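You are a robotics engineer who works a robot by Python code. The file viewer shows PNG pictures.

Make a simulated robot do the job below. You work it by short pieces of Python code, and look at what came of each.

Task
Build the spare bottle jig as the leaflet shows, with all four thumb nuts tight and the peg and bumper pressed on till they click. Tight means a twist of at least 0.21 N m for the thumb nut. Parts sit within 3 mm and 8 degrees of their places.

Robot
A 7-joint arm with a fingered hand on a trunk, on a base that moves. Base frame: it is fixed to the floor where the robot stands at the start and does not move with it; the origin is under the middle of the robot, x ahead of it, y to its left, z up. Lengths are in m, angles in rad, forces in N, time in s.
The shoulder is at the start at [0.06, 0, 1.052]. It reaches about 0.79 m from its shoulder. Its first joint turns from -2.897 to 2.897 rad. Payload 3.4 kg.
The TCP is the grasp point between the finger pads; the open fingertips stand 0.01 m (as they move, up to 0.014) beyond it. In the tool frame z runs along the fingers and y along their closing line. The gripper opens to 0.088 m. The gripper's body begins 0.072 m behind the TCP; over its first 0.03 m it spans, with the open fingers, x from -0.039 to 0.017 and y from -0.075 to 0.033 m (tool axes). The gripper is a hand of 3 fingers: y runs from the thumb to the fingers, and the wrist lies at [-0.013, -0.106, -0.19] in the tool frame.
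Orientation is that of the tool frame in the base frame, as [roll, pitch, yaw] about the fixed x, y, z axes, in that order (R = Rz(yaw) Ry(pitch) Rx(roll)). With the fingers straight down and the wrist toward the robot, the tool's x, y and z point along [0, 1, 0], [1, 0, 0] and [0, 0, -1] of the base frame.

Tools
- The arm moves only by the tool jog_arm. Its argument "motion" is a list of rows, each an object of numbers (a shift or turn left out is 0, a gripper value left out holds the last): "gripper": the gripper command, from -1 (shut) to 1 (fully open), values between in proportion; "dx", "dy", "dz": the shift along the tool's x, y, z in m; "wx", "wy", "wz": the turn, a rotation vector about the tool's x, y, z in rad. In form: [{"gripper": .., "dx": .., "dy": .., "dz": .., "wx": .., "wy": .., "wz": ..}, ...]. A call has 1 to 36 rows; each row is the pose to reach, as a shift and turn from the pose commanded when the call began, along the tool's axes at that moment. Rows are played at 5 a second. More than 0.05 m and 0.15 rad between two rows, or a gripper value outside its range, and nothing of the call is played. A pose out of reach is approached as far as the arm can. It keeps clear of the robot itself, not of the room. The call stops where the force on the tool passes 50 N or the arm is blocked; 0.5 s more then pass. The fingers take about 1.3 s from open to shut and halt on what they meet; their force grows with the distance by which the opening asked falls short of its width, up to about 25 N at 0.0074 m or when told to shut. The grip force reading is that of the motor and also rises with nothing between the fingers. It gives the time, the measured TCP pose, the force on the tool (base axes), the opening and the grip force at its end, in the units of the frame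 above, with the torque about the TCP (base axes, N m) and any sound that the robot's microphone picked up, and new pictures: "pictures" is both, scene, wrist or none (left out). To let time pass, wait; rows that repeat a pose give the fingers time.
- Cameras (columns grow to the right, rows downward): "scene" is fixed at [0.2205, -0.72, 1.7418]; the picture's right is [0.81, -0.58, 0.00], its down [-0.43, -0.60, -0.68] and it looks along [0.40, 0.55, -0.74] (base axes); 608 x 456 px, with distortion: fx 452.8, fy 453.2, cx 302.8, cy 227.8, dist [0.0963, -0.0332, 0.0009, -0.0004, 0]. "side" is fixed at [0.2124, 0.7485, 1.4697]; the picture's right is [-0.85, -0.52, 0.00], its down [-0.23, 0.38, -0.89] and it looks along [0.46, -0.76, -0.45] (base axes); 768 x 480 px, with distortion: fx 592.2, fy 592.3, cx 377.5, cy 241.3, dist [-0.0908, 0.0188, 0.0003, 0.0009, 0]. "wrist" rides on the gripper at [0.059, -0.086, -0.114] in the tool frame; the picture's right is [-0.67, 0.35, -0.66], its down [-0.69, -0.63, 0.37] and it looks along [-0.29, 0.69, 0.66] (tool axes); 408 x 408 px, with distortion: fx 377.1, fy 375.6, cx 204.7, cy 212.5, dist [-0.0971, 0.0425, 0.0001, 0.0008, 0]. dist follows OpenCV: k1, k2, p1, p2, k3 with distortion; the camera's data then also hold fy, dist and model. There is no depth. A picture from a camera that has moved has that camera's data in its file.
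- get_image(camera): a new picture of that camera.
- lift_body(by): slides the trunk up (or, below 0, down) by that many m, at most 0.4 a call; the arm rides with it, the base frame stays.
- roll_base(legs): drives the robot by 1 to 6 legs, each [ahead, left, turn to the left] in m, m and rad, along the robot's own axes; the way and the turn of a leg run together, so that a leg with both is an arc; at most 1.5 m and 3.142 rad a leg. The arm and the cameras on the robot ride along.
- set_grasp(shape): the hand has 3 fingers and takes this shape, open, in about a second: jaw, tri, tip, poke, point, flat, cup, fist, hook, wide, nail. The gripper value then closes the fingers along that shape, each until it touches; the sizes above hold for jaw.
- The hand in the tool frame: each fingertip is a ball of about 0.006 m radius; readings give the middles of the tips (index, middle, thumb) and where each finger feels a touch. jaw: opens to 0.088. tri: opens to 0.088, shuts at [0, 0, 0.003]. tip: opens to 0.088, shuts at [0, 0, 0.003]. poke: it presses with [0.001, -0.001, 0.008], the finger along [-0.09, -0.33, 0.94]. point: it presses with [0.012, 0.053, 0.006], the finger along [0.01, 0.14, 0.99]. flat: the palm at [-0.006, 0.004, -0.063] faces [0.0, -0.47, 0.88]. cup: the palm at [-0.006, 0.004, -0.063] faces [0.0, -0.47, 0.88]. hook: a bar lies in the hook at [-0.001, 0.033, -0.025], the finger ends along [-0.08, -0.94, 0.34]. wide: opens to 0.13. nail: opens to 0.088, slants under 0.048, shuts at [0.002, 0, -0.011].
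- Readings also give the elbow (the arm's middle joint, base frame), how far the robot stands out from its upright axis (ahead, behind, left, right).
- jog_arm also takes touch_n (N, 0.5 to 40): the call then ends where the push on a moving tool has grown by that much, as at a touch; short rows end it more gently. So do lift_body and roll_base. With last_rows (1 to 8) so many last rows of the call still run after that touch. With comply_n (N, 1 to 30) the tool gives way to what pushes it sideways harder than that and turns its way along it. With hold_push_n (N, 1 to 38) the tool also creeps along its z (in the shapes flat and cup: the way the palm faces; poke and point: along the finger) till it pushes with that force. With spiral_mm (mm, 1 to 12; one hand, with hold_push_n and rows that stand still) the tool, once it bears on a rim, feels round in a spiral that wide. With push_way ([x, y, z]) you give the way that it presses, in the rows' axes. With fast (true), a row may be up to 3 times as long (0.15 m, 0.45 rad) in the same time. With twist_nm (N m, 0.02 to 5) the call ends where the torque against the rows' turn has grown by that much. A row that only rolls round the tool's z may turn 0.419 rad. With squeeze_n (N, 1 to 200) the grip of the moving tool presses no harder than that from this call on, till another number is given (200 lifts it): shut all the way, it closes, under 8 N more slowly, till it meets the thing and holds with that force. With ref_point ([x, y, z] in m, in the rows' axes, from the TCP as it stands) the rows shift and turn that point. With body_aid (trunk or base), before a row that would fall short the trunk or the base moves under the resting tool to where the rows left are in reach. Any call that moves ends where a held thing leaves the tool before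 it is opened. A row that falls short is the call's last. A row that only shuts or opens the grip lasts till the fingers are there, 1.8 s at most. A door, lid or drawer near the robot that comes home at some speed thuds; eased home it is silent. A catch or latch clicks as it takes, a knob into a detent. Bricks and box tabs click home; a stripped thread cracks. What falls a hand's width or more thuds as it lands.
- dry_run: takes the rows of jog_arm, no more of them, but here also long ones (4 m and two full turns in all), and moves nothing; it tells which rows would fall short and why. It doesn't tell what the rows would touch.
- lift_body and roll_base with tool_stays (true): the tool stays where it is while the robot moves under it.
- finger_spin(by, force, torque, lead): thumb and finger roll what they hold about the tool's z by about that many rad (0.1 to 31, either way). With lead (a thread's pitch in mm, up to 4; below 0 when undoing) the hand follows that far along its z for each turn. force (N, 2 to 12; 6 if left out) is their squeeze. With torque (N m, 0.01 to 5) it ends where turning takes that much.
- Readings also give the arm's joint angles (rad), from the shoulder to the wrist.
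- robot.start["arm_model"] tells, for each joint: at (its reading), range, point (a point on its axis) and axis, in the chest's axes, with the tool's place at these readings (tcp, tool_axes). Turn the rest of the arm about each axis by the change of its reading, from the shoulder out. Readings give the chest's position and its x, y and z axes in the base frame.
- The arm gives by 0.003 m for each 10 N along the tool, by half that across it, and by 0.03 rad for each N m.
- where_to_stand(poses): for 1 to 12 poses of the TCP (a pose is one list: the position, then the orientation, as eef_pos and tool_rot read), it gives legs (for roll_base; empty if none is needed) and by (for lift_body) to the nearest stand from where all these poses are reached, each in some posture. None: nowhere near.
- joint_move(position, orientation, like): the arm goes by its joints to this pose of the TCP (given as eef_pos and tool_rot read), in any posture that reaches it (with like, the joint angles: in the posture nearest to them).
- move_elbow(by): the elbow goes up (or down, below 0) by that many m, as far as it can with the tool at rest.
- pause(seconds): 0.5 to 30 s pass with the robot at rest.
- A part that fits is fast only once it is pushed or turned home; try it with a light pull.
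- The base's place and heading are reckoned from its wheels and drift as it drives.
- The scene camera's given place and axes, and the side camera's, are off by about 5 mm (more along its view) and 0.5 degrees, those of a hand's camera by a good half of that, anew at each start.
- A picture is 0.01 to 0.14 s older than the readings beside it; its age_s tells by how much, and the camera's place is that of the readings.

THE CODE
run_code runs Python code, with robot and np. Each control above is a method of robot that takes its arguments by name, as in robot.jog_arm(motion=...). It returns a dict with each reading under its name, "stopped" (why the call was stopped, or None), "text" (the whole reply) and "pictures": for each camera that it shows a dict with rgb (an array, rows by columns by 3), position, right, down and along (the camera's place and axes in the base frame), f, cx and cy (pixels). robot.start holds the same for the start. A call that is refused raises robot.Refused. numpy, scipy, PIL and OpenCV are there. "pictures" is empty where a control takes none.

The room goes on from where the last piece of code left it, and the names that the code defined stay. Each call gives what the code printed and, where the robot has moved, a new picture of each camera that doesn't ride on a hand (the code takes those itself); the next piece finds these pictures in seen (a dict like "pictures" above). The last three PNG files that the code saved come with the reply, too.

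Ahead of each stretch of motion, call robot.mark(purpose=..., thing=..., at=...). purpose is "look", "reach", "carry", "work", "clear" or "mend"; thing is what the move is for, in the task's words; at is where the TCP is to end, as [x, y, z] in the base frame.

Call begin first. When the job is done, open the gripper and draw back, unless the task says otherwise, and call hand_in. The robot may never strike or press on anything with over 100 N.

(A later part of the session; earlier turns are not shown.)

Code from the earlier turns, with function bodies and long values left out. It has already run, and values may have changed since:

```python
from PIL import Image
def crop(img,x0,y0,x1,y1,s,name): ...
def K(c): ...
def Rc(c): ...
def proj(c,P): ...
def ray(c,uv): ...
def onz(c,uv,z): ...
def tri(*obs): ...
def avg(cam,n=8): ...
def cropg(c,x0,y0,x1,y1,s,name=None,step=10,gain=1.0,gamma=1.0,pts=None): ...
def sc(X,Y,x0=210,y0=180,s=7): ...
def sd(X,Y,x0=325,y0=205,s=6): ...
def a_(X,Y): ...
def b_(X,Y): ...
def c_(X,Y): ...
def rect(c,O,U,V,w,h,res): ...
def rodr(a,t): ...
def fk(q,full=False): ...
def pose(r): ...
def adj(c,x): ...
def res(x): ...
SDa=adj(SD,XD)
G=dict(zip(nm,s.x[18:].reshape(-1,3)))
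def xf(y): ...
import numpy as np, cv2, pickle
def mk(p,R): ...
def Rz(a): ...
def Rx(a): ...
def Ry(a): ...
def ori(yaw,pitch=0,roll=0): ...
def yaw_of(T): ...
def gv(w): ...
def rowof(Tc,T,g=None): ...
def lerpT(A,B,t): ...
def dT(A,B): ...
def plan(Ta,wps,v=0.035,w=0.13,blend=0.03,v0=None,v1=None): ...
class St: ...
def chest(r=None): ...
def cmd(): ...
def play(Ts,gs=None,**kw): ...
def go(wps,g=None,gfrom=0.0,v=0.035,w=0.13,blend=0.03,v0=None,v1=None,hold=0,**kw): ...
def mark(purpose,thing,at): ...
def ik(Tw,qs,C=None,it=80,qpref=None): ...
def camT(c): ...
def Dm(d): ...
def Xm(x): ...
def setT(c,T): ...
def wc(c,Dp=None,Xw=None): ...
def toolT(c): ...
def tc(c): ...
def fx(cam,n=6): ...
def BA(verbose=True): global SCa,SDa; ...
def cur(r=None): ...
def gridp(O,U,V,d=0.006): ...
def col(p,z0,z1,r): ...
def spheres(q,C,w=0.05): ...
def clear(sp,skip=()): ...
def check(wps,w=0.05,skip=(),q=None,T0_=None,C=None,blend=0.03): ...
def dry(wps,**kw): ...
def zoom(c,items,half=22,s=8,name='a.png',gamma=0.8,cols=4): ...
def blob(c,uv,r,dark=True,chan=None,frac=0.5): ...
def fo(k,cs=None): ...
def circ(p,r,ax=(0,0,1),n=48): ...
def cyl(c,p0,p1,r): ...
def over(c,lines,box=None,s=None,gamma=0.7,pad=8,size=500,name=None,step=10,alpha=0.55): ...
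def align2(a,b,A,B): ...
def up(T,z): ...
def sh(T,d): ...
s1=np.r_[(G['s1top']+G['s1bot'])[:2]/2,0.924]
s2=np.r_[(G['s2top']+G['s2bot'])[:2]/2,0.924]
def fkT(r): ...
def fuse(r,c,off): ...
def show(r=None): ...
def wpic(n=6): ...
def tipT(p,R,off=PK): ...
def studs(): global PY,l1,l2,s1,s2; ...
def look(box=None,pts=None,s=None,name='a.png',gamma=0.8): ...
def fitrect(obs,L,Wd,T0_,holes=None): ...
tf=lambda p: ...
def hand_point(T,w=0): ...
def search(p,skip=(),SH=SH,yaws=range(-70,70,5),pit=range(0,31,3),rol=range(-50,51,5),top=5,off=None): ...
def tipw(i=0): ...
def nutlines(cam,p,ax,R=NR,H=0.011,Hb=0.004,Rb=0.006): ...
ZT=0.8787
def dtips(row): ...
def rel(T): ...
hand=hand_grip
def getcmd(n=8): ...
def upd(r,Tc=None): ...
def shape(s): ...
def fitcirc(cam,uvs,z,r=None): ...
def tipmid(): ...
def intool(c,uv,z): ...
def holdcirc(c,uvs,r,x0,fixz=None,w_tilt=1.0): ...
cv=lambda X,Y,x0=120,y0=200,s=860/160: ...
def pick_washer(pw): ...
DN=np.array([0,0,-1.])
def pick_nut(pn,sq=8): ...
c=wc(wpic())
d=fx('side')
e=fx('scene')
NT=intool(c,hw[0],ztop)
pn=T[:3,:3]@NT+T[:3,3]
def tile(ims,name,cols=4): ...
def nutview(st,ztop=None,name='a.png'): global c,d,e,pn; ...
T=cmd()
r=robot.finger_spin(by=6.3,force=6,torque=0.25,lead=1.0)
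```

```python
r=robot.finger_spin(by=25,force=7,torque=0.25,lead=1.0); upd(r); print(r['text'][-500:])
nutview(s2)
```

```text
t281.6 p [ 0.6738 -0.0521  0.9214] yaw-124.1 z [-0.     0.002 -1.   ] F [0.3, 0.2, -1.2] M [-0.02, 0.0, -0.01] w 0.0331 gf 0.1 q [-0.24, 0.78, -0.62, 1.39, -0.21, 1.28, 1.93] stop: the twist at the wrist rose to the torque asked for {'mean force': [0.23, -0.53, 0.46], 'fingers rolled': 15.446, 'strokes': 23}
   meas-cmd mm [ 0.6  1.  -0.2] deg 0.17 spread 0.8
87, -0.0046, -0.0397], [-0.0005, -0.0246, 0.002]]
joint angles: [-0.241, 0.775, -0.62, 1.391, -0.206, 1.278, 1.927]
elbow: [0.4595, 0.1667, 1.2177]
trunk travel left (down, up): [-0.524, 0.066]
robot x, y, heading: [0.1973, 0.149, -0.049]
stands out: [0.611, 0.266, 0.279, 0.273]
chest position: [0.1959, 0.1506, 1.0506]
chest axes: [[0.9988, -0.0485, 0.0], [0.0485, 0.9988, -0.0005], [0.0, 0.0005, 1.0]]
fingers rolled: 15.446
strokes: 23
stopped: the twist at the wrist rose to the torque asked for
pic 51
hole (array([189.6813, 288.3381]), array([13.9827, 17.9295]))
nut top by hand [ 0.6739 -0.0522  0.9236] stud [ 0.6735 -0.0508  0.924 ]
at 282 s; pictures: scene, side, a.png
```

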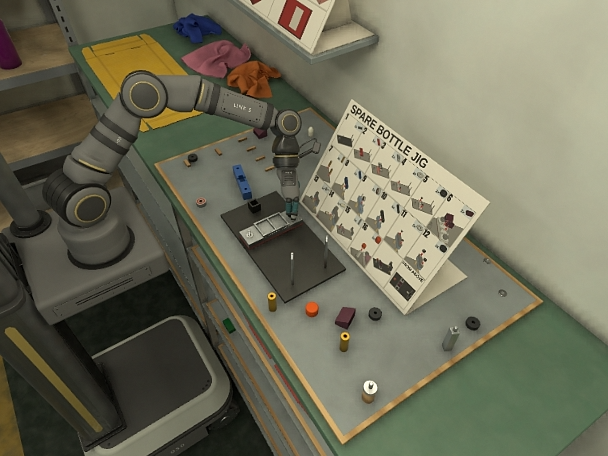

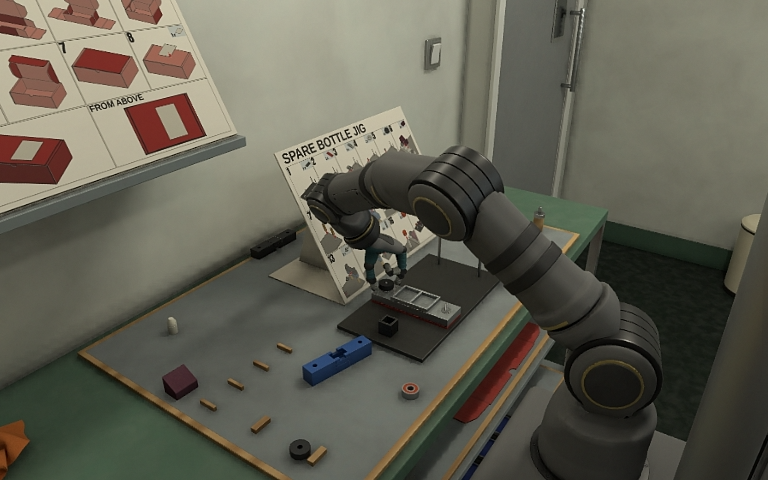

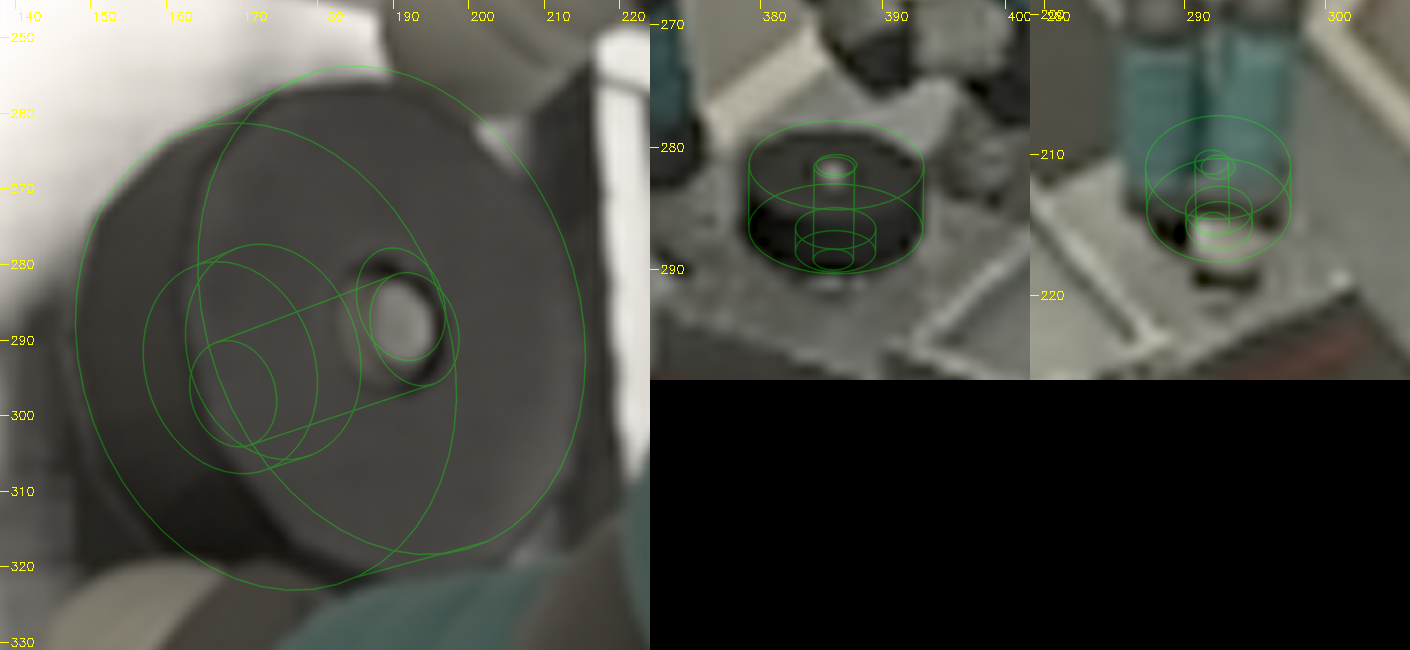

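```python
print(clear(hand(cur(),0.03))[:3])
def about(T,p,deg): return mk(np.array(p),Rz(deg))@mk(-np.array(p),np.eye(3))@T
def twistcheck(st,yaw0,span=40,tq=0.27):
    T=cmd(); cen=np.r_[st[:2],0]; T0_=about(T,cen,yaw0-yaw_of(T))
    go([T0_],g=gv(0.036),w=0.14,v=0.03)
    r=play([cmd()]*3,[-1]*3,squeeze_n=200); m0=np.array(r['wrist_torque']); y0=yaw_of(cur()); T=cmd()
    r=play([about(T,cen,-a) for a in np.arange(1.5,span+0.1,1.5)],twist_nm=tq)
    print('turned deg',y0-yaw_of(cur()),'torque',r['wrist_torque'],m0,r['fingertips']); return r
r=twistcheck(s2,-60)
nutview(s2)
```

```text
[(0.004, 'leaf', 'cam'), (0.023, 's2', 'thumb'), (0.033, 'prop', 'palm')]
t284.2 p [ 0.676  -0.0513  0.9217] yaw-60.2 z [-0.001 -0.004 -1.   ] F [0.4, -0.3, -0.4] M [0.0, 0.03, -0.03] w 0.0341 gf 0.0 q [-0.23, 0.38, -0.56, 1.95, -0.58, 0.44, 1.24] stop: - {}
   meas-cmd mm [0.4 0.6 0.1] deg 0.44 spread 0.4
t285.9 p [ 0.6759 -0.0517  0.9218] yaw-60.2 z [-0.    -0.004 -1.   ] F [-0.2, 0.6, 0.8] M [-0.01, -0.02, 0.0] w 0.0188 gf 24.7 q [-0.23, 0.38, -0.56, 1.95, -0.58, 0.44, 1.23] stop: - {'mean force': [-0.03, 0.06, -0.18], 'touch': [[-0.0002, 0.0113, 0.0028], None, [-0.0001, -0.0156, 0.0016]]}
   meas-cmd mm [0.4 0.1 0.1] deg 0.41 spread 0.6
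t289.7 p [ 0.6755 -0.0521  0.9216] yaw-75.5 z [ 0.002 -0.007 -1.   ] F [-0.4, 0.0, 0.0] M [0.0, -0.01, 0.25] w 0.018 gf 25.1 q [-0.31, 0.46, -0.61, 1.86, -0.53, 0.63, 1.46] stop: stopped in row 12: the torque grew by the amount asked; the commanded pose is now the meas {'touch': [[-0.0002, 0.0127, 0.0027], None, [-0.001, -0.0152, 0.002]]}
   meas-cmd mm [ 0.4 -0.7  0.4] deg 0.32 spread 0.5
turned deg 15.228213386762256 torque [0.0, -0.01, 0.25] [-0.01 -0.02  0.  ] [[0.0013, 0.0136, 0.003], [-0.0081, -0.0019, -0.0495], [-0.0012, -0.0178, 0.0015]]
pic 52
hole (array([188.4895, 278.5488]), array([15.6645, 35.7293]))
nut top by hand [ 0.6756 -0.0521  0.9237] stud [ 0.6735 -0.0508  0.924 ]
at 290 s; pictures: scene, side, a.png
```

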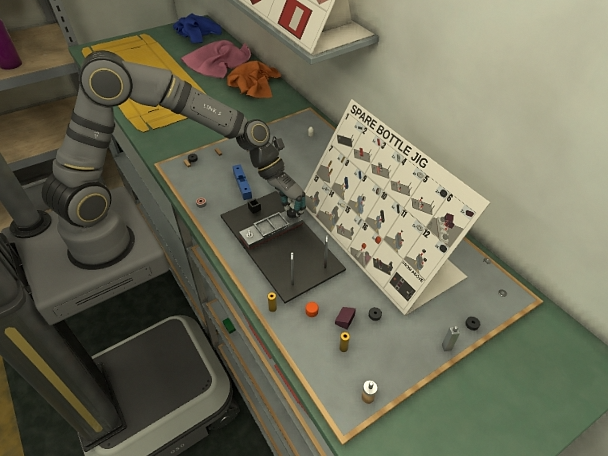

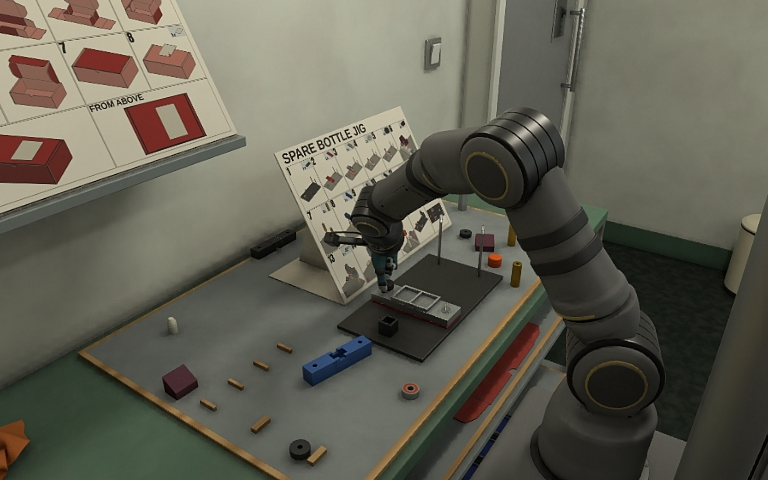

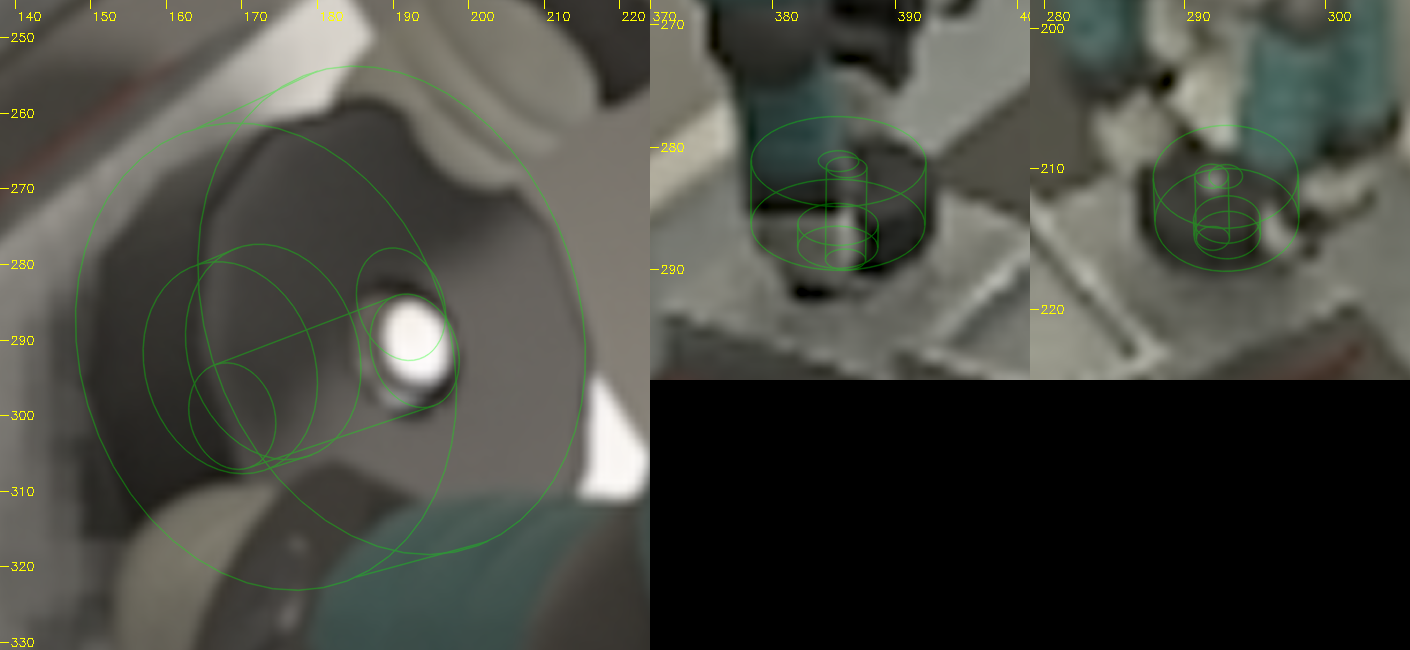

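```python
print(onz(SDa,[b_(1078,1102),b_(1138,1045)],ZT+0.008), G['nutNL'])
T=cmd(); mark('clear','thumb nut',up(T,0.05))
play([T],[gv(0.04)])
pn=G['nutNL'].copy(); pn[2]=0.8935; Rn=ori(-72,0,0); TPn=np.array([0,-0.001,0.003])
Tg=tipT(pn-[0,0,0.005],Rn,TPn)
wps=[up(T,0.045),mk([0.60,0.25,0.96],Rn),up(Tg,0.04),up(Tg,0.016)]; check(wps,0.04,blend=0.04,skip=('nutNL',))
mark('reach','thumb nut',Tg)
go(wps,g=gv(0.042),blend=0.04,v1=0.005,hold=1)
c=wc(wpic()); tile([over(c,nutlines(c,pn,DN),size=700,pad=60,alpha=0.4)],'a.png')
```

```text
[[0.561  0.3327 0.8867]
 [0.5592 0.306  0.8867]] [0.5819 0.326  0.8931]
t291.0 p [ 0.6759 -0.0513  0.9219] yaw-75.9 z [ 0.002 -0.006 -1.   ] F [0.3, -0.2, -0.3] M [-0.03, -0.02, 0.0] w 0.0403 gf 0.1 q [-0.31, 0.46, -0.61, 1.85, -0.53, 0.64, 1.47] stop: - {'mean force': [0.06, 0.04, 0.03]}
   meas-cmd mm [0.8 0.2 0.7] deg 0.12 spread 1.0
rows 16 ikerr 0.0000 q [-1.05  0.43 -0.27  1.86 -0.51  1.2   2.27] [(0.012, 'prop', 'finger', 1), (0.034, 's2', 'thumb', 0), (0.045, 'table', 'finger', 15), (0.062, 'leaf', 'finger', 0)]
t295.6 p [0.5829 0.3255 0.9098] yaw-71.9 z [ 0.003  0.001 -1.   ] F [0.0, 0.0, 0.1] M [-0.02, -0.01, 0.01] w 0.0414 gf 0.1 q [-1.01, 0.42, -0.23, 1.87, -0.52, 1.2, 2.28] stop: - {}
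   meas-cmd mm [0.7 0.5 2.3] deg 0.22 spread 0.5
pic 53
at 296 s; pictures: scene, side, a.png
```

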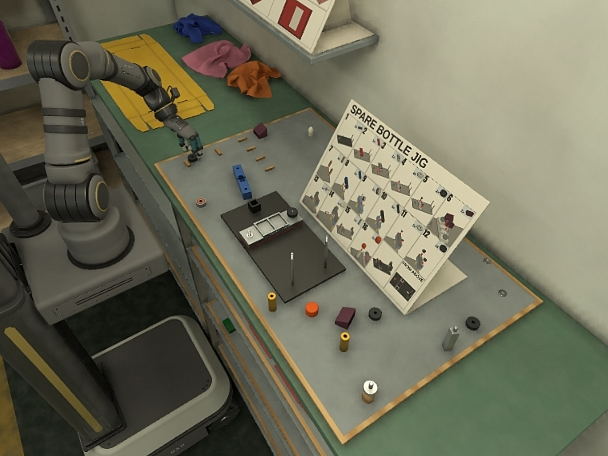

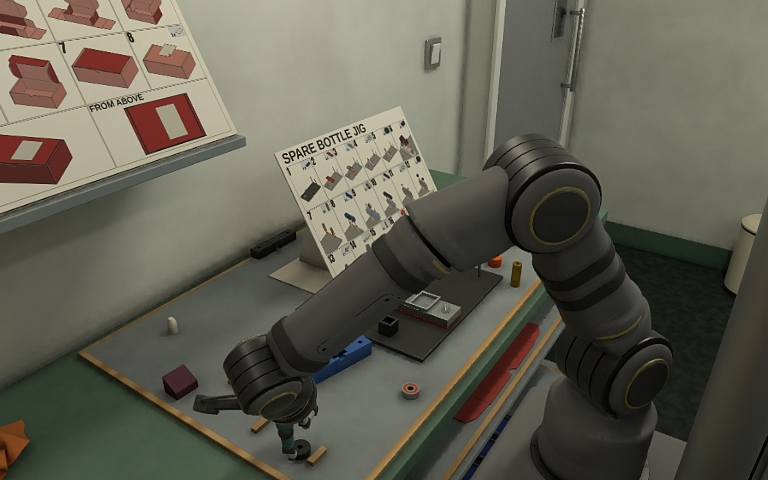

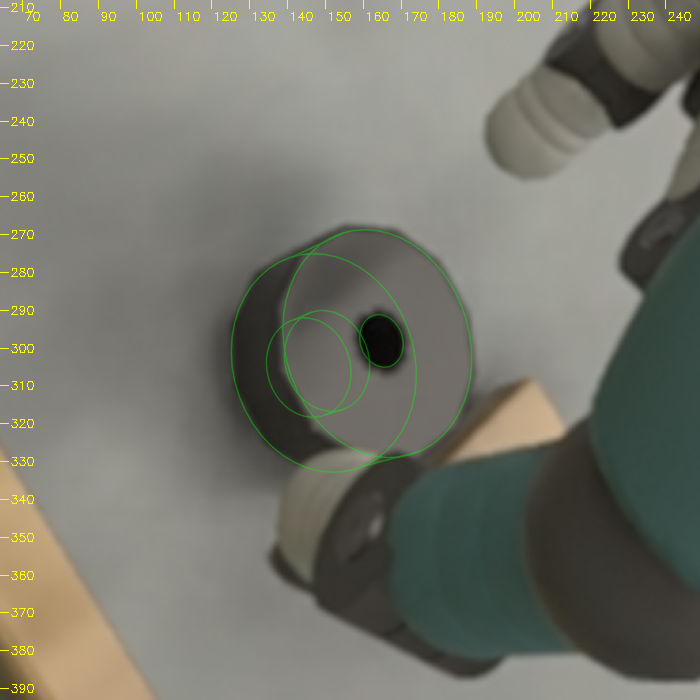

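```python
hw=blob(c,(164.5,298),14); pn=onz(c,hw[0],0.8935); print(hw,pn)
ztop=pick_nut(pn); print(ztop)
mark('carry','thumb nut',s1+[0,0,0.003])
Rs=ori(-72,0,0); NT=np.array([0.0002,-0.0005,ztop]); Th=tipT(s1+[0,0,0.015+0.004],Rs,NT)
wps=[up(cmd(),0.045),mk([0.555,0.05,0.96],Rs),up(Th,0.016),Th]; check(wps,0.02,blend=0.04,skip=('nutNL',))
go(wps,blend=0.04,v0=0.008,v1=0.004,hold=1)
def nutmeas(st):
    global c,d,e,NT,pn
    c=wc(wpic()); d=fx('side'); e=fx('scene'); T=cur()
    hw=blob(c,proj(c,T[:3,:3]@NT+T[:3,3])[0],15); NT=intool(c,hw[0],ztop); pn=T[:3,:3]@NT+T[:3,3]; print(hw,NT,pn,st)
    tile([over(cc,nutlines(cc,pn,T[:3,2])+cyl(cc,st,st-[0,0,0.016],0.003),size=sz,pad=6,alpha=0.4) for cc,sz in ((c,700),(d,350),(e,350))],'b.png')
nutmeas(s1)
```

```text
(array([164.5756, 298.173 ]), array([12.9636, 16.5704])) [0.5819 0.3261 0.8935]
t297.0 p [0.582  0.3255 0.8909] yaw-71.9 z [ 0.003  0.002 -1.   ] F [-0.2, 0.1, 0.3] M [0.0, 0.0, 0.02] w 0.0414 gf 0.0 q [-1.01, 0.46, -0.23, 1.88, -0.52, 1.16, 2.3] stop: - {}
   meas-cmd mm [0.4 0.8 1.7] deg 0.24 spread 0.6
t298.5 p [0.5823 0.3249 0.8909] yaw-72.0 z [ 0.004  0.001 -1.   ] F [0.2, -1.4, -0.5] M [0.01, -0.01, 0.03] w 0.0267 gf 7.8 q [-1.01, 0.46, -0.23, 1.88, -0.52, 1.16, 2.3] stop: - {'mean force': [-0.07, -0.04, 0.07], 'touch': [[0.0012, 0.0117, 0.0032], None, [0.0004, -0.0141, 0.0021]]}
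   meas-cmd mm [0.7 0.2 1.5] deg 0.23 spread 0.5
[[0.0008, 0.0156, 0.0027], [-0.008, -0.0032, -0.0445], [-0.0002, -0.0194, 0.0024]]
-0.002597241255468896
rows 15 ikerr 0.0000 q [-0.54 -0.11 -0.84  2.38 -1.05  0.67  1.69] [(0.036, 's1', 'thumb', 14), (0.04, 'table', 'finger', 0), (0.067, 'sock', 'finger', 8), (0.075, 'blue', 'finger', 5)]
t303.4 p [ 0.5489 -0.044   0.9427] yaw-71.9 z [-0.001 -0.002 -1.   ] F [-0.3, -0.4, -0.4] M [0.03, -0.01, -0.02] w 0.0266 gf 7.5 q [-0.54, -0.12, -0.83, 2.38, -1.04, 0.69, 1.69] stop: - {'touch': [[0.0004, 0.0132, 0.0033], None, [0.0002, -0.014, 0.002]]}
   meas-cmd mm [-0.7  1.6  2.3] deg 0.18 spread 0.6
pic 54
(array([190.7206, 284.8606]), array([12.2613, 17.2156])) [ 0.0005 -0.0003 -0.0026] [ 0.5493 -0.0435  0.9453] [ 0.5497 -0.045   0.924 ]
at 303 s; pictures: scene, side, b.png
```

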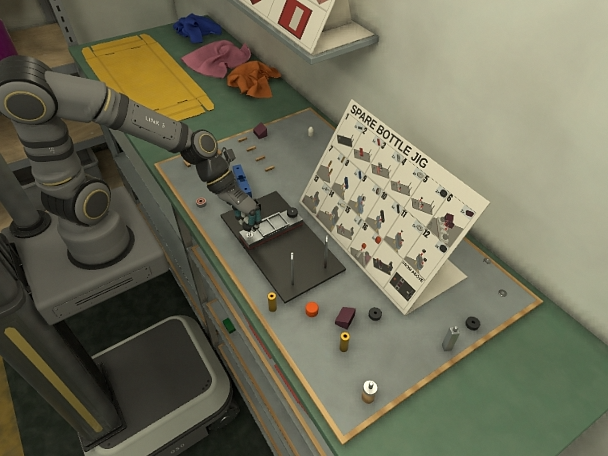

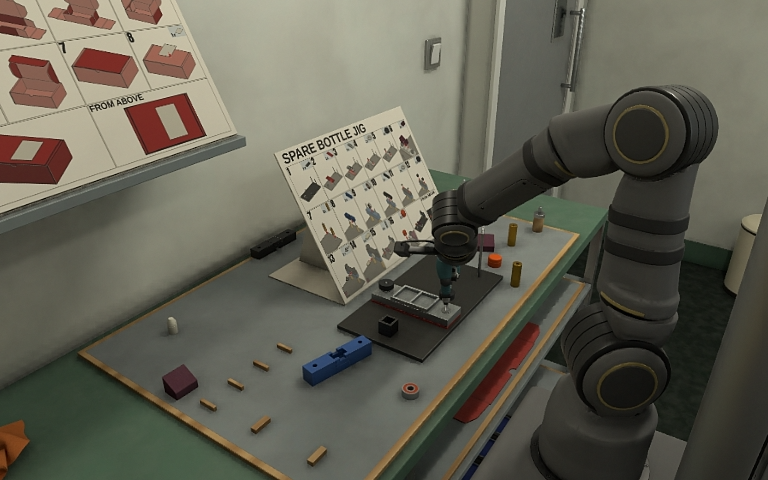

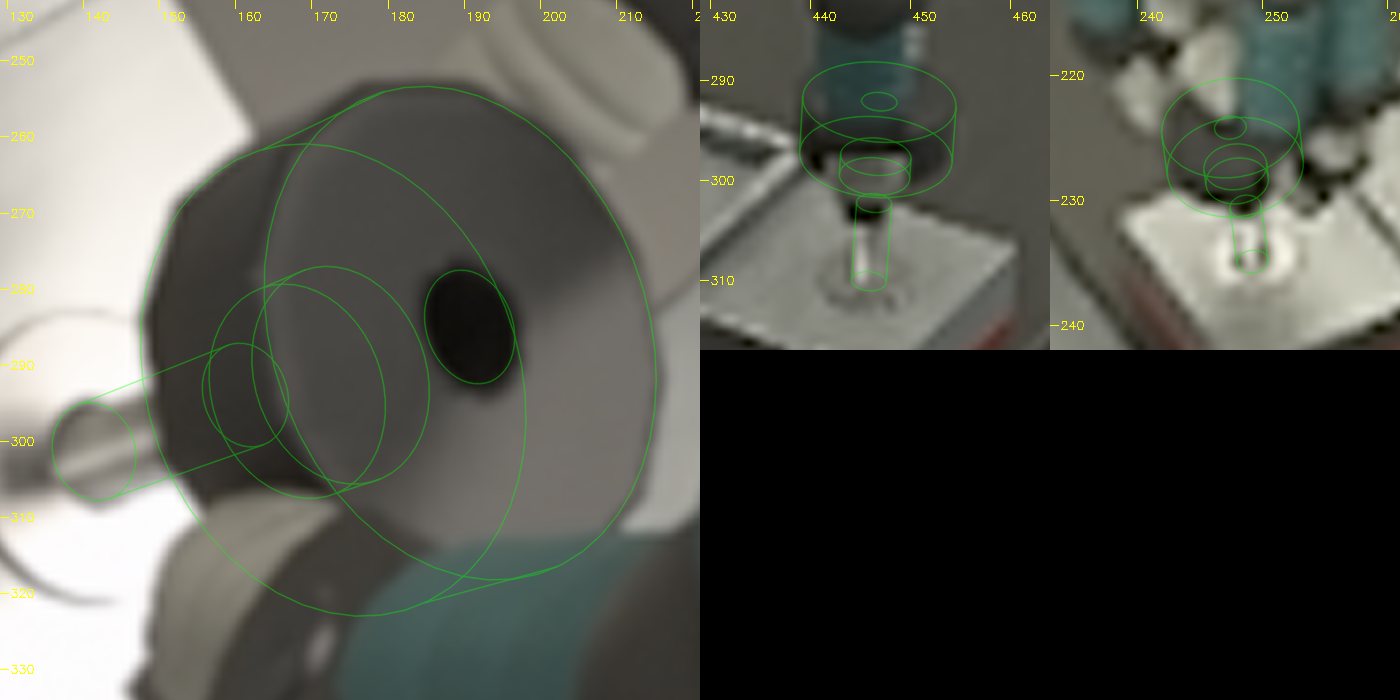

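```python
T=sh(cmd(),[0.0002,-0.0013,0])
r=play([up(T,-z) for z in [0.001,0.002,0.0035,0.005,0.006,0.007,0.008,0.0095,0.011,0.013,0.015]+list(np.arange(0.016,0.0225,0.001))],touch_n=2.5)
nutview(s1)
```

```text
t307.0 p [ 0.5503 -0.0456  0.9237] yaw-71.8 z [-0.001 -0.002 -1.   ] F [-2.5, 1.2, -0.9] M [0.03, -0.02, 0.03] w 0.0258 gf 8.5 q [-0.52, -0.03, -0.84, 2.39, -1.06, 0.6, 1.74] stop: stopped in row 16: the force on the tool changed by as much as was asked; the commanded po {'touch': [[0.001, 0.0125, 0.003], None, [-0.0012, -0.0145, 0.002]]}
   meas-cmd mm [0.1 1.4 0.2] deg 0.16 spread 0.3
pic 55
hole (array([191.9419, 286.4008]), array([10.8855, 17.3597]))
nut top by hand [ 0.5507 -0.0452  0.9263] stud [ 0.5497 -0.045   0.924 ]
at 307 s; pictures: scene, side, a.png
```

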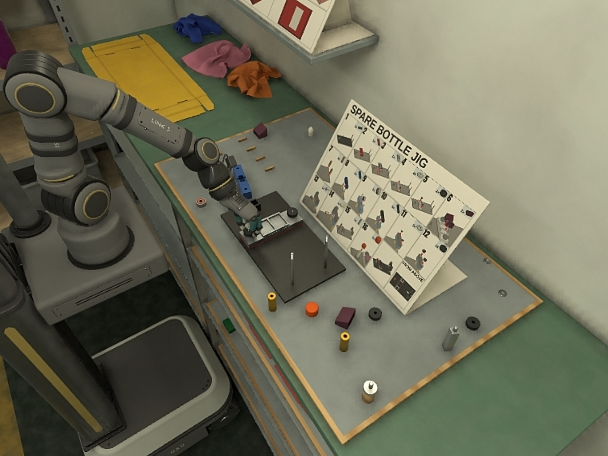

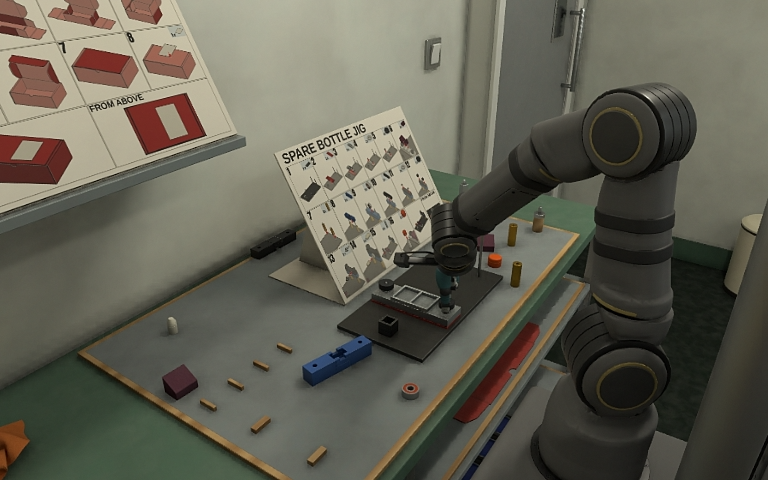

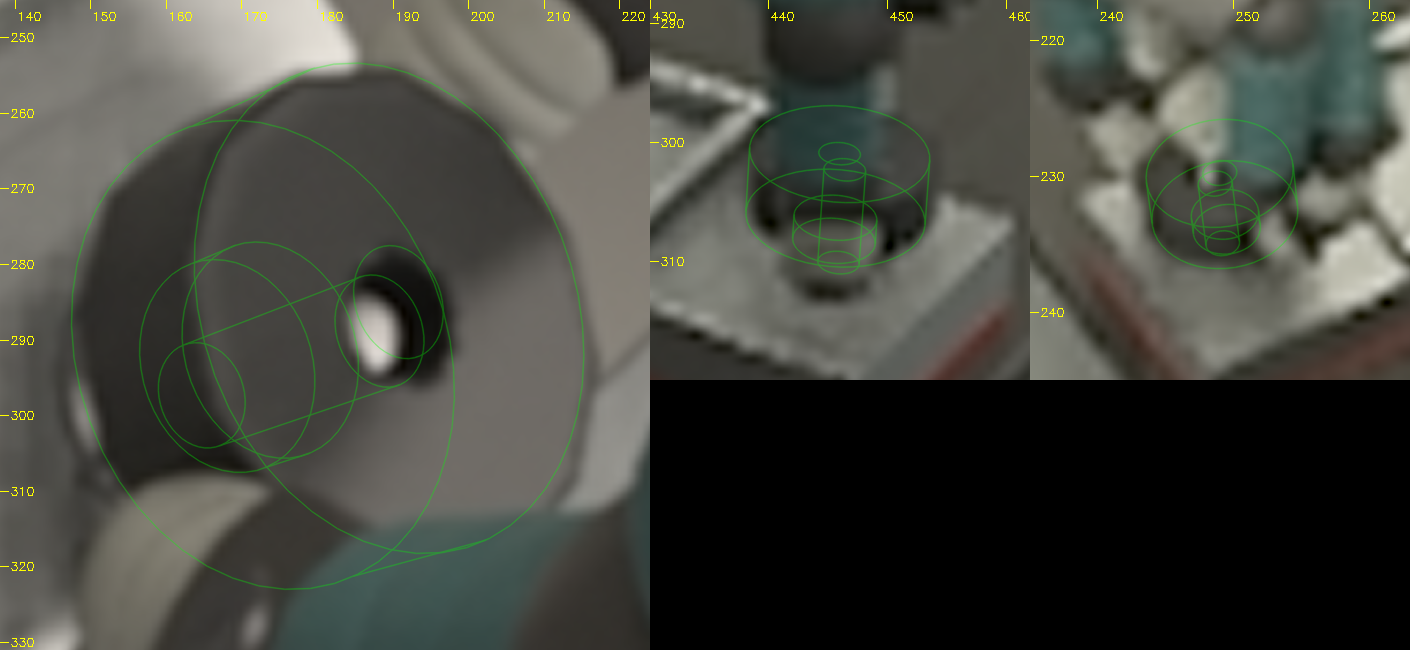

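```python
mark('work','thumb nut',up(cur(),-0.004))
r=robot.finger_spin(by=31,force=7,torque=0.28,lead=1.0); upd(r)
nutview(s1)
```

```text
t366.3 p [ 0.5506 -0.0462  0.9215] yaw-71.9 z [-0.001 -0.001 -1.   ] F [-0.2, 0.6, 0.6] M [-0.01, -0.03, 0.03] w 0.0323 gf 0.0 q [-0.52, -0.02, -0.84, 2.4, -1.06, 0.58, 1.75] stop: - {'fingers rolled': 19.129, 'strokes': 30}
   meas-cmd mm [0.4 0.6 1.1] deg 0.11 spread 0.6
pic 56
hole (array([188.6626, 288.6944]), array([12.0448, 17.2442]))
nut top by hand [ 0.5511 -0.0457  0.9241] stud [ 0.5497 -0.045   0.924 ]
at 366 s; pictures: scene, side, a.png
```

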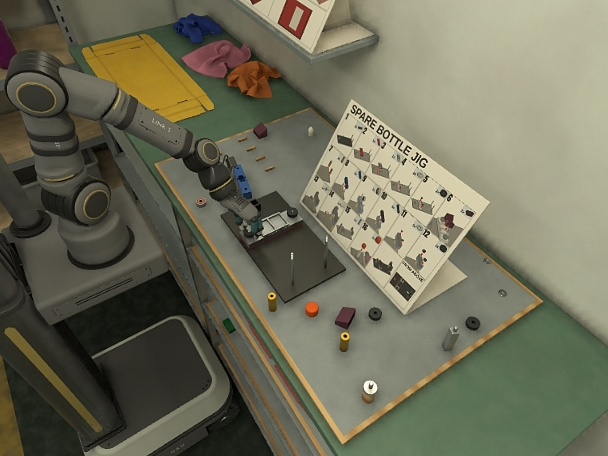

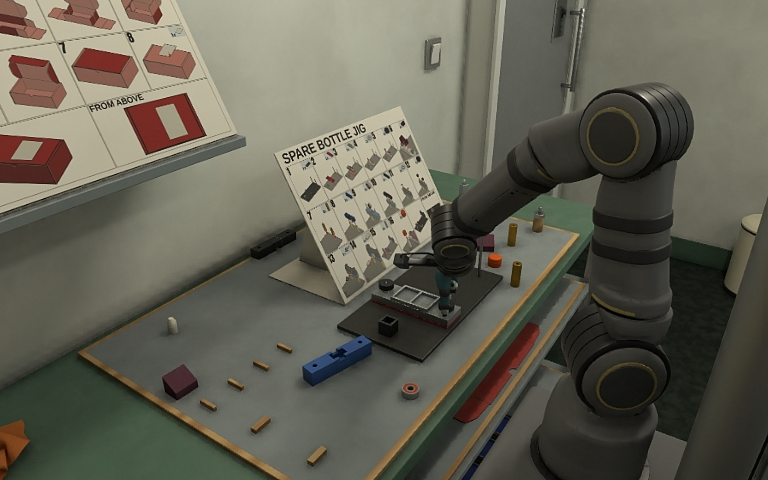

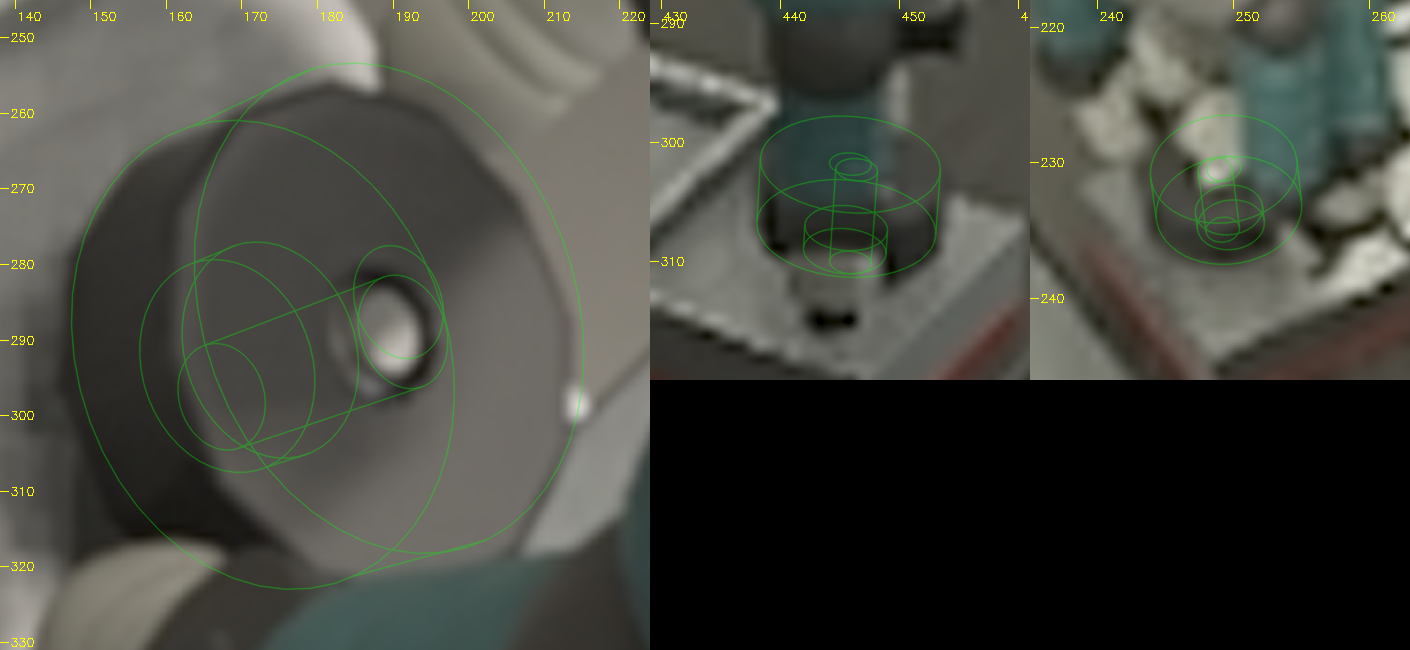

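```python
r=robot.finger_spin(by=12,force=7,torque=0.28,lead=1.0); upd(r)
nutview(s1)
```

```text
t401.0 p [ 0.5501 -0.0476  0.9171] yaw-120.4 z [ 0.007 -0.002 -1.   ] F [-0.8, -0.6, 0.8] M [0.06, -0.04, 0.01] w 0.0326 gf 0.0 q [-0.45, 0.35, -0.76, 2.06, -0.47, 1.01, 2.06] stop: the twist at the wrist rose to the torque asked for {'mean force': [-0.05, 0.17, 0.64], 'touch': [None, None, [0.0026, -0.0259, 0.0103]], 'fingers rolled': 4.171, 'strokes': 7}
   meas-cmd mm [0.8 0.6 0.2] deg 0.16 spread 0.7
pic 57
hole (array([189.2426, 285.2048]), array([1.1952, 2.9299]))
nut top by hand [ 0.5507 -0.0476  0.9197] stud [ 0.5497 -0.045   0.924 ]
at 401 s; pictures: scene, side, a.png
```

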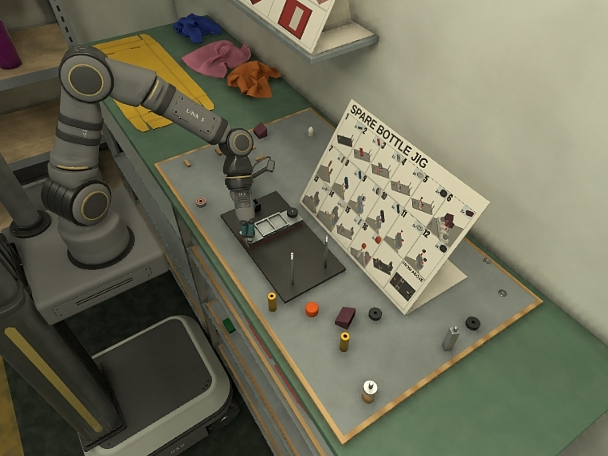

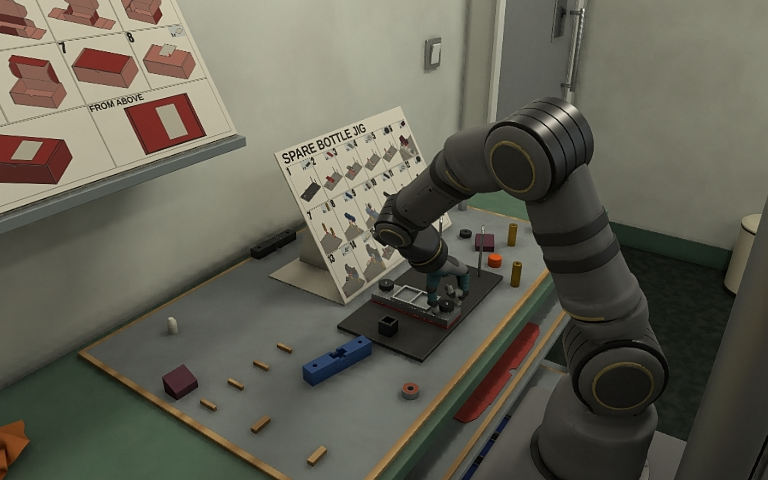

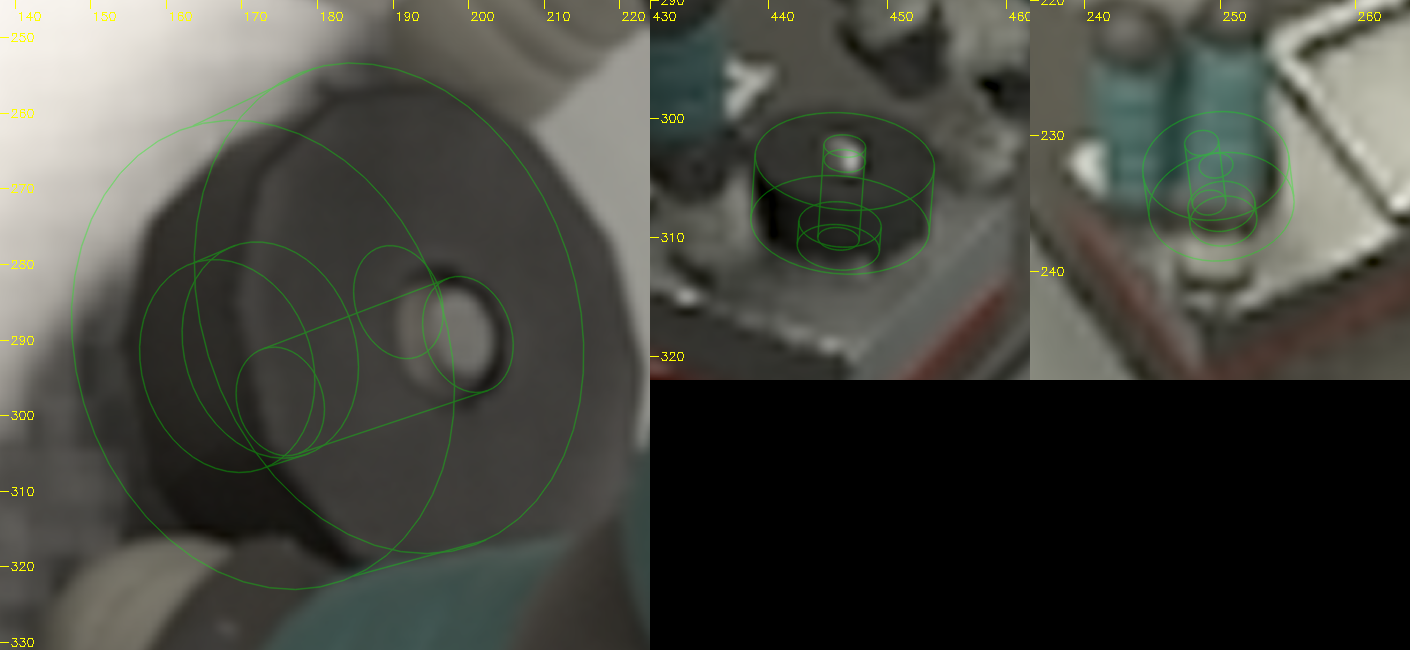

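```python
def twistcheck(st,yaw0,z,span=40,tq=0.27):
    cen=np.r_[st[:2],0]; T0_=tipT(np.r_[st[:2],z],ori(yaw0),np.array([0,-0.001,0.003]))
    go([up(cmd(),0.004),T0_],g=gv(0.036),w=0.14,v=0.03,blend=0)
    r=play([cmd()]*2,[-1]*2,squeeze_n=200); m0=np.array(r['wrist_torque']); y0=yaw_of(cur()); T=cmd()
    r=play([about(T,cen,-a) for a in np.arange(1.5,span+0.1,1.5)],twist_nm=tq)
    print('turned deg',y0-yaw_of(cur()),'torque',r['wrist_torque'],m0,r['fingertips']); return r
r=twistcheck(s1,-80,0.918)
```

```text
t403.2 p [ 0.5512 -0.0455  0.9211] yaw-80.0 z [ 0.003  0.002 -1.   ] F [-0.5, 0.8, 0.2] M [0.01, 0.01, -0.02] w 0.0366 gf 0.0 q [-0.51, 0.04, -0.8, 2.35, -0.96, 0.66, 1.82] stop: - {}
   meas-cmd mm [1.3 0.4 0.1] deg 0.22 spread 0.5
t404.7 p [ 0.5513 -0.0454  0.921 ] yaw-80.1 z [ 0.004  0.001 -1.   ] F [-1.5, 0.9, -1.2] M [0.01, 0.03, -0.05] w 0.0198 gf 24.9 q [-0.51, 0.04, -0.8, 2.35, -0.96, 0.66, 1.82] stop: - {'mean force': [-0.32, 0.22, -0.02], 'touch': [[0.0, 0.0128, 0.0023], None, [0.0005, -0.0146, 0.0024]]}
   meas-cmd mm [ 0.8 -0.5  0.5] deg 0.26 spread 0.2
t412.6 p [ 0.5533 -0.0455  0.9199] yaw-111.3 z [ 0.003  0.003 -1.   ] F [1.4, 0.6, -0.3] M [-0.01, -0.01, 0.22] w 0.0171 gf 24.8 q [-0.47, 0.28, -0.75, 2.12, -0.57, 0.94, 2.0] stop: stopped in row 24: the torque grew by the amount asked; the commanded pose is now the meas {'touch': [[0.0008, 0.013, 0.0031], None, [0.0028, -0.0111, 0.0025]]}
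   meas-cmd mm [ 2.  -0.3  0.2] deg 0.34 spread 0.9
turned deg 31.165086430334327 torque [-0.01, -0.01, 0.22] [ 0.01  0.03 -0.05] [[0.0025, 0.0129, 0.0027], [-0.0067, -0.0024, -0.0506], [0.0033, -0.0147, 0.0017]]
at 413 s; pictures: scene, side
```

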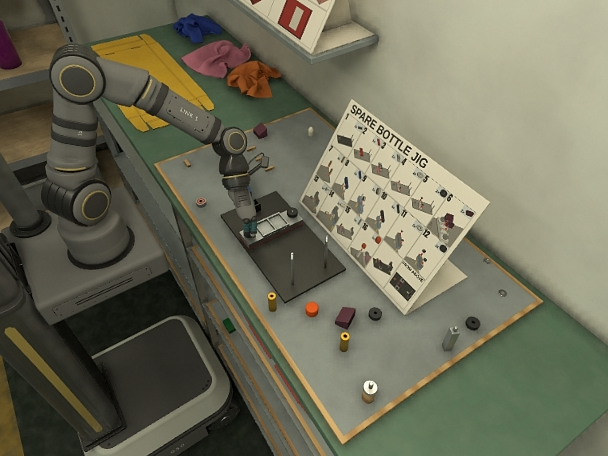

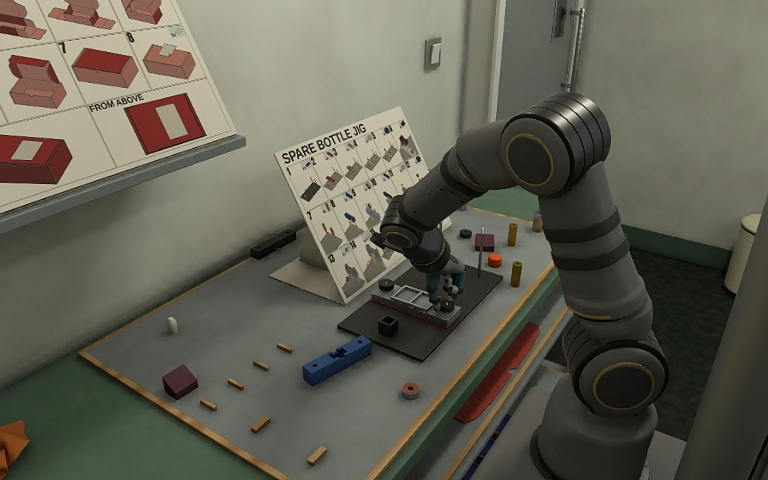

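```python
T=cmd(); cen=np.r_[s1[:2],0]
r=play([about(T,cen,-a) for a in (2,4,6,8)]+[about(T,cen,-8)],twist_nm=0.12); print(r['wrist_torque'],r['fingertips'])
```

```text
t413.9 p [ 0.5528 -0.0549  0.9179] yaw-117.6 z [ 0.002  0.001 -1.   ] F [0.9, -9.4, 0.2] M [-0.01, -0.01, 0.0] w 0.0184 gf 24.9 q [-0.44, 0.34, -0.75, 2.06, -0.5, 0.98, 2.03] stop: stopped in row 5: the held thing left the tool; the commanded pose is now the measured one {'touch': [[0.0015, 0.0076, 0.0], None, None]}
   meas-cmd mm [ 1.1 -4.8 -0.4] deg 0.15 spread 1.0
[-0.01, -0.01, 0.0] [[0.0026, 0.0048, -0.0002], [-0.0072, -0.0021, -0.0499], [0.0089, 0.0091, -0.0077]]
at 414 s; pictures: scene, side
```

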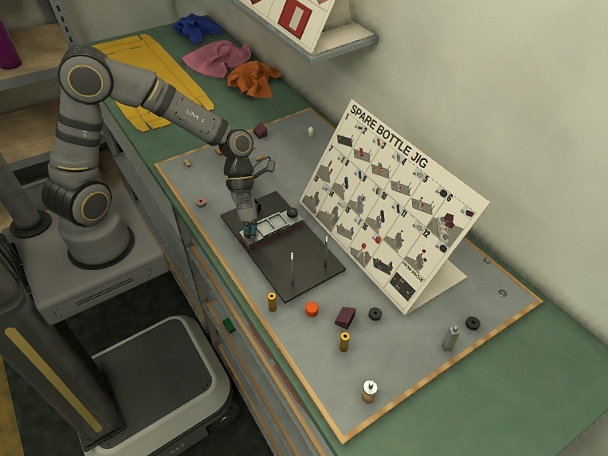

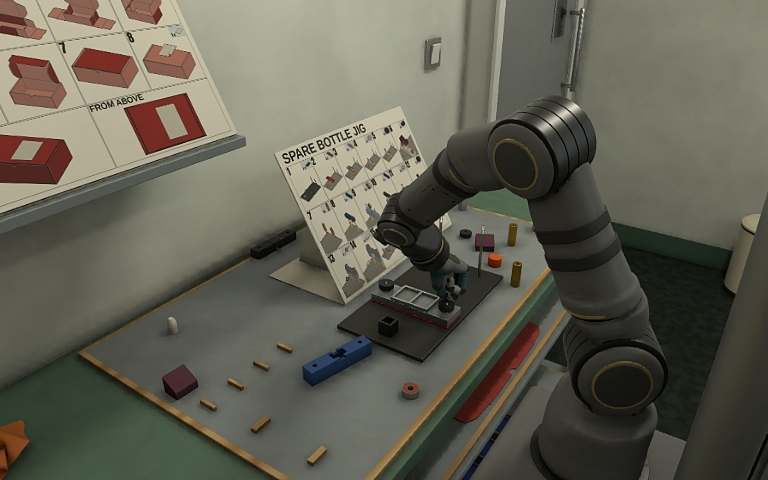

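```python
mark('mend','thumb nut',np.r_[s1[:2],0.921])
Tc_=tipT(np.r_[s1[:2],0.919],ori(yaw_of(cmd())),np.array([0,0,0.003]))
play([lerpT(cmd(),up(Tc_,0.002),0.6),up(Tc_,0.003)],[gv(0.044)]*2)
JP_=np.array([-0.001,0,0.003])
Tg=tipT(np.r_[s1[:2],0.918],ori(-75),JP_)
go([up(Tc_,0.02),up(Tg,0.03)],v=0.02,w=0.14); shape('jaw')
go([Tg],g=gv(0.04),v=0.006,v0=0.004,v1=0.004)
r=play([cmd()]*2,[-1]*2,squeeze_n=200); print(r['fingertips'])
c=look(box=(120,200,280,360))
```

```text
t415.8 p [ 0.5515 -0.0451  0.9249] yaw-117.5 z [ 0.002  0.002 -1.   ] F [0.7, -0.5, -0.1] M [0.0, -0.02, 0.01] w 0.0447 gf 0.0 q [-0.46, 0.3, -0.75, 2.07, -0.51, 1.02, 2.04] stop: - {}
   meas-cmd mm [ 1.8 -0.1 -0.1] deg 0.16 spread 0.7
t417.9 p [ 0.5508 -0.0458  0.9512] yaw-75.1 z [-0.001  0.001 -1.   ] F [-0.3, 0.1, -0.1] M [0.02, -0.02, 0.02] w 0.0447 gf 0.1 q [-0.49, -0.11, -0.77, 2.35, -0.99, 0.74, 1.69] stop: - {}
   meas-cmd mm [ 0.2 -1.   0.2] deg 0.14 spread 0.7
t418.8 p [ 0.551  -0.0455  0.9513] yaw-75.1 z [ 0.001  0.001 -1.   ] F [-0.6, 0.2, -0.2] M [-0.01, 0.01, 0.02] w 0.08 gf 0.0 q [-0.49, -0.11, -0.77, 2.35, -0.99, 0.74, 1.69] stop: - {}
   meas-cmd mm [ 0.4 -0.8  0.3] deg 0.13 spread 3.7
t420.8 p [ 0.5509 -0.0451  0.9222] yaw-75.1 z [-0.     0.001 -1.   ] F [0.2, 0.0, -0.7] M [-0.01, 0.01, 0.02] w 0.0402 gf 0.1 q [-0.47, -0.0, -0.78, 2.38, -1.02, 0.62, 1.77] stop: - {}
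   meas-cmd mm [ 0.3 -0.3  1.2] deg 0.13 spread 0.6
t422.8 p [ 0.5512 -0.0449  0.9225] yaw-75.1 z [ 0.002  0.    -1.   ] F [-0.3, -0.3, 0.2] M [-0.01, -0.02, 0.01] w 0.0166 gf 24.6 q [-0.47, -0.0, -0.78, 2.38, -1.02, 0.62, 1.78] stop: - {'mean force': [0.41, -0.29, 0.23], 'touch': [[0.0043, 0.0119, 0.0031], [-0.0071, 0.0117, 0.0037], [-0.0004, -0.0146, 0.0018]]}
   meas-cmd mm [ 0.5 -0.2  1.5] deg 0.12 spread 0.6
[[0.0055, 0.015, 0.003], [-0.0104, 0.0133, 0.0029], [-0.0005, -0.0176, 0.0018]]
pic 58
at 423 s; pictures: scene, side, a.png
```

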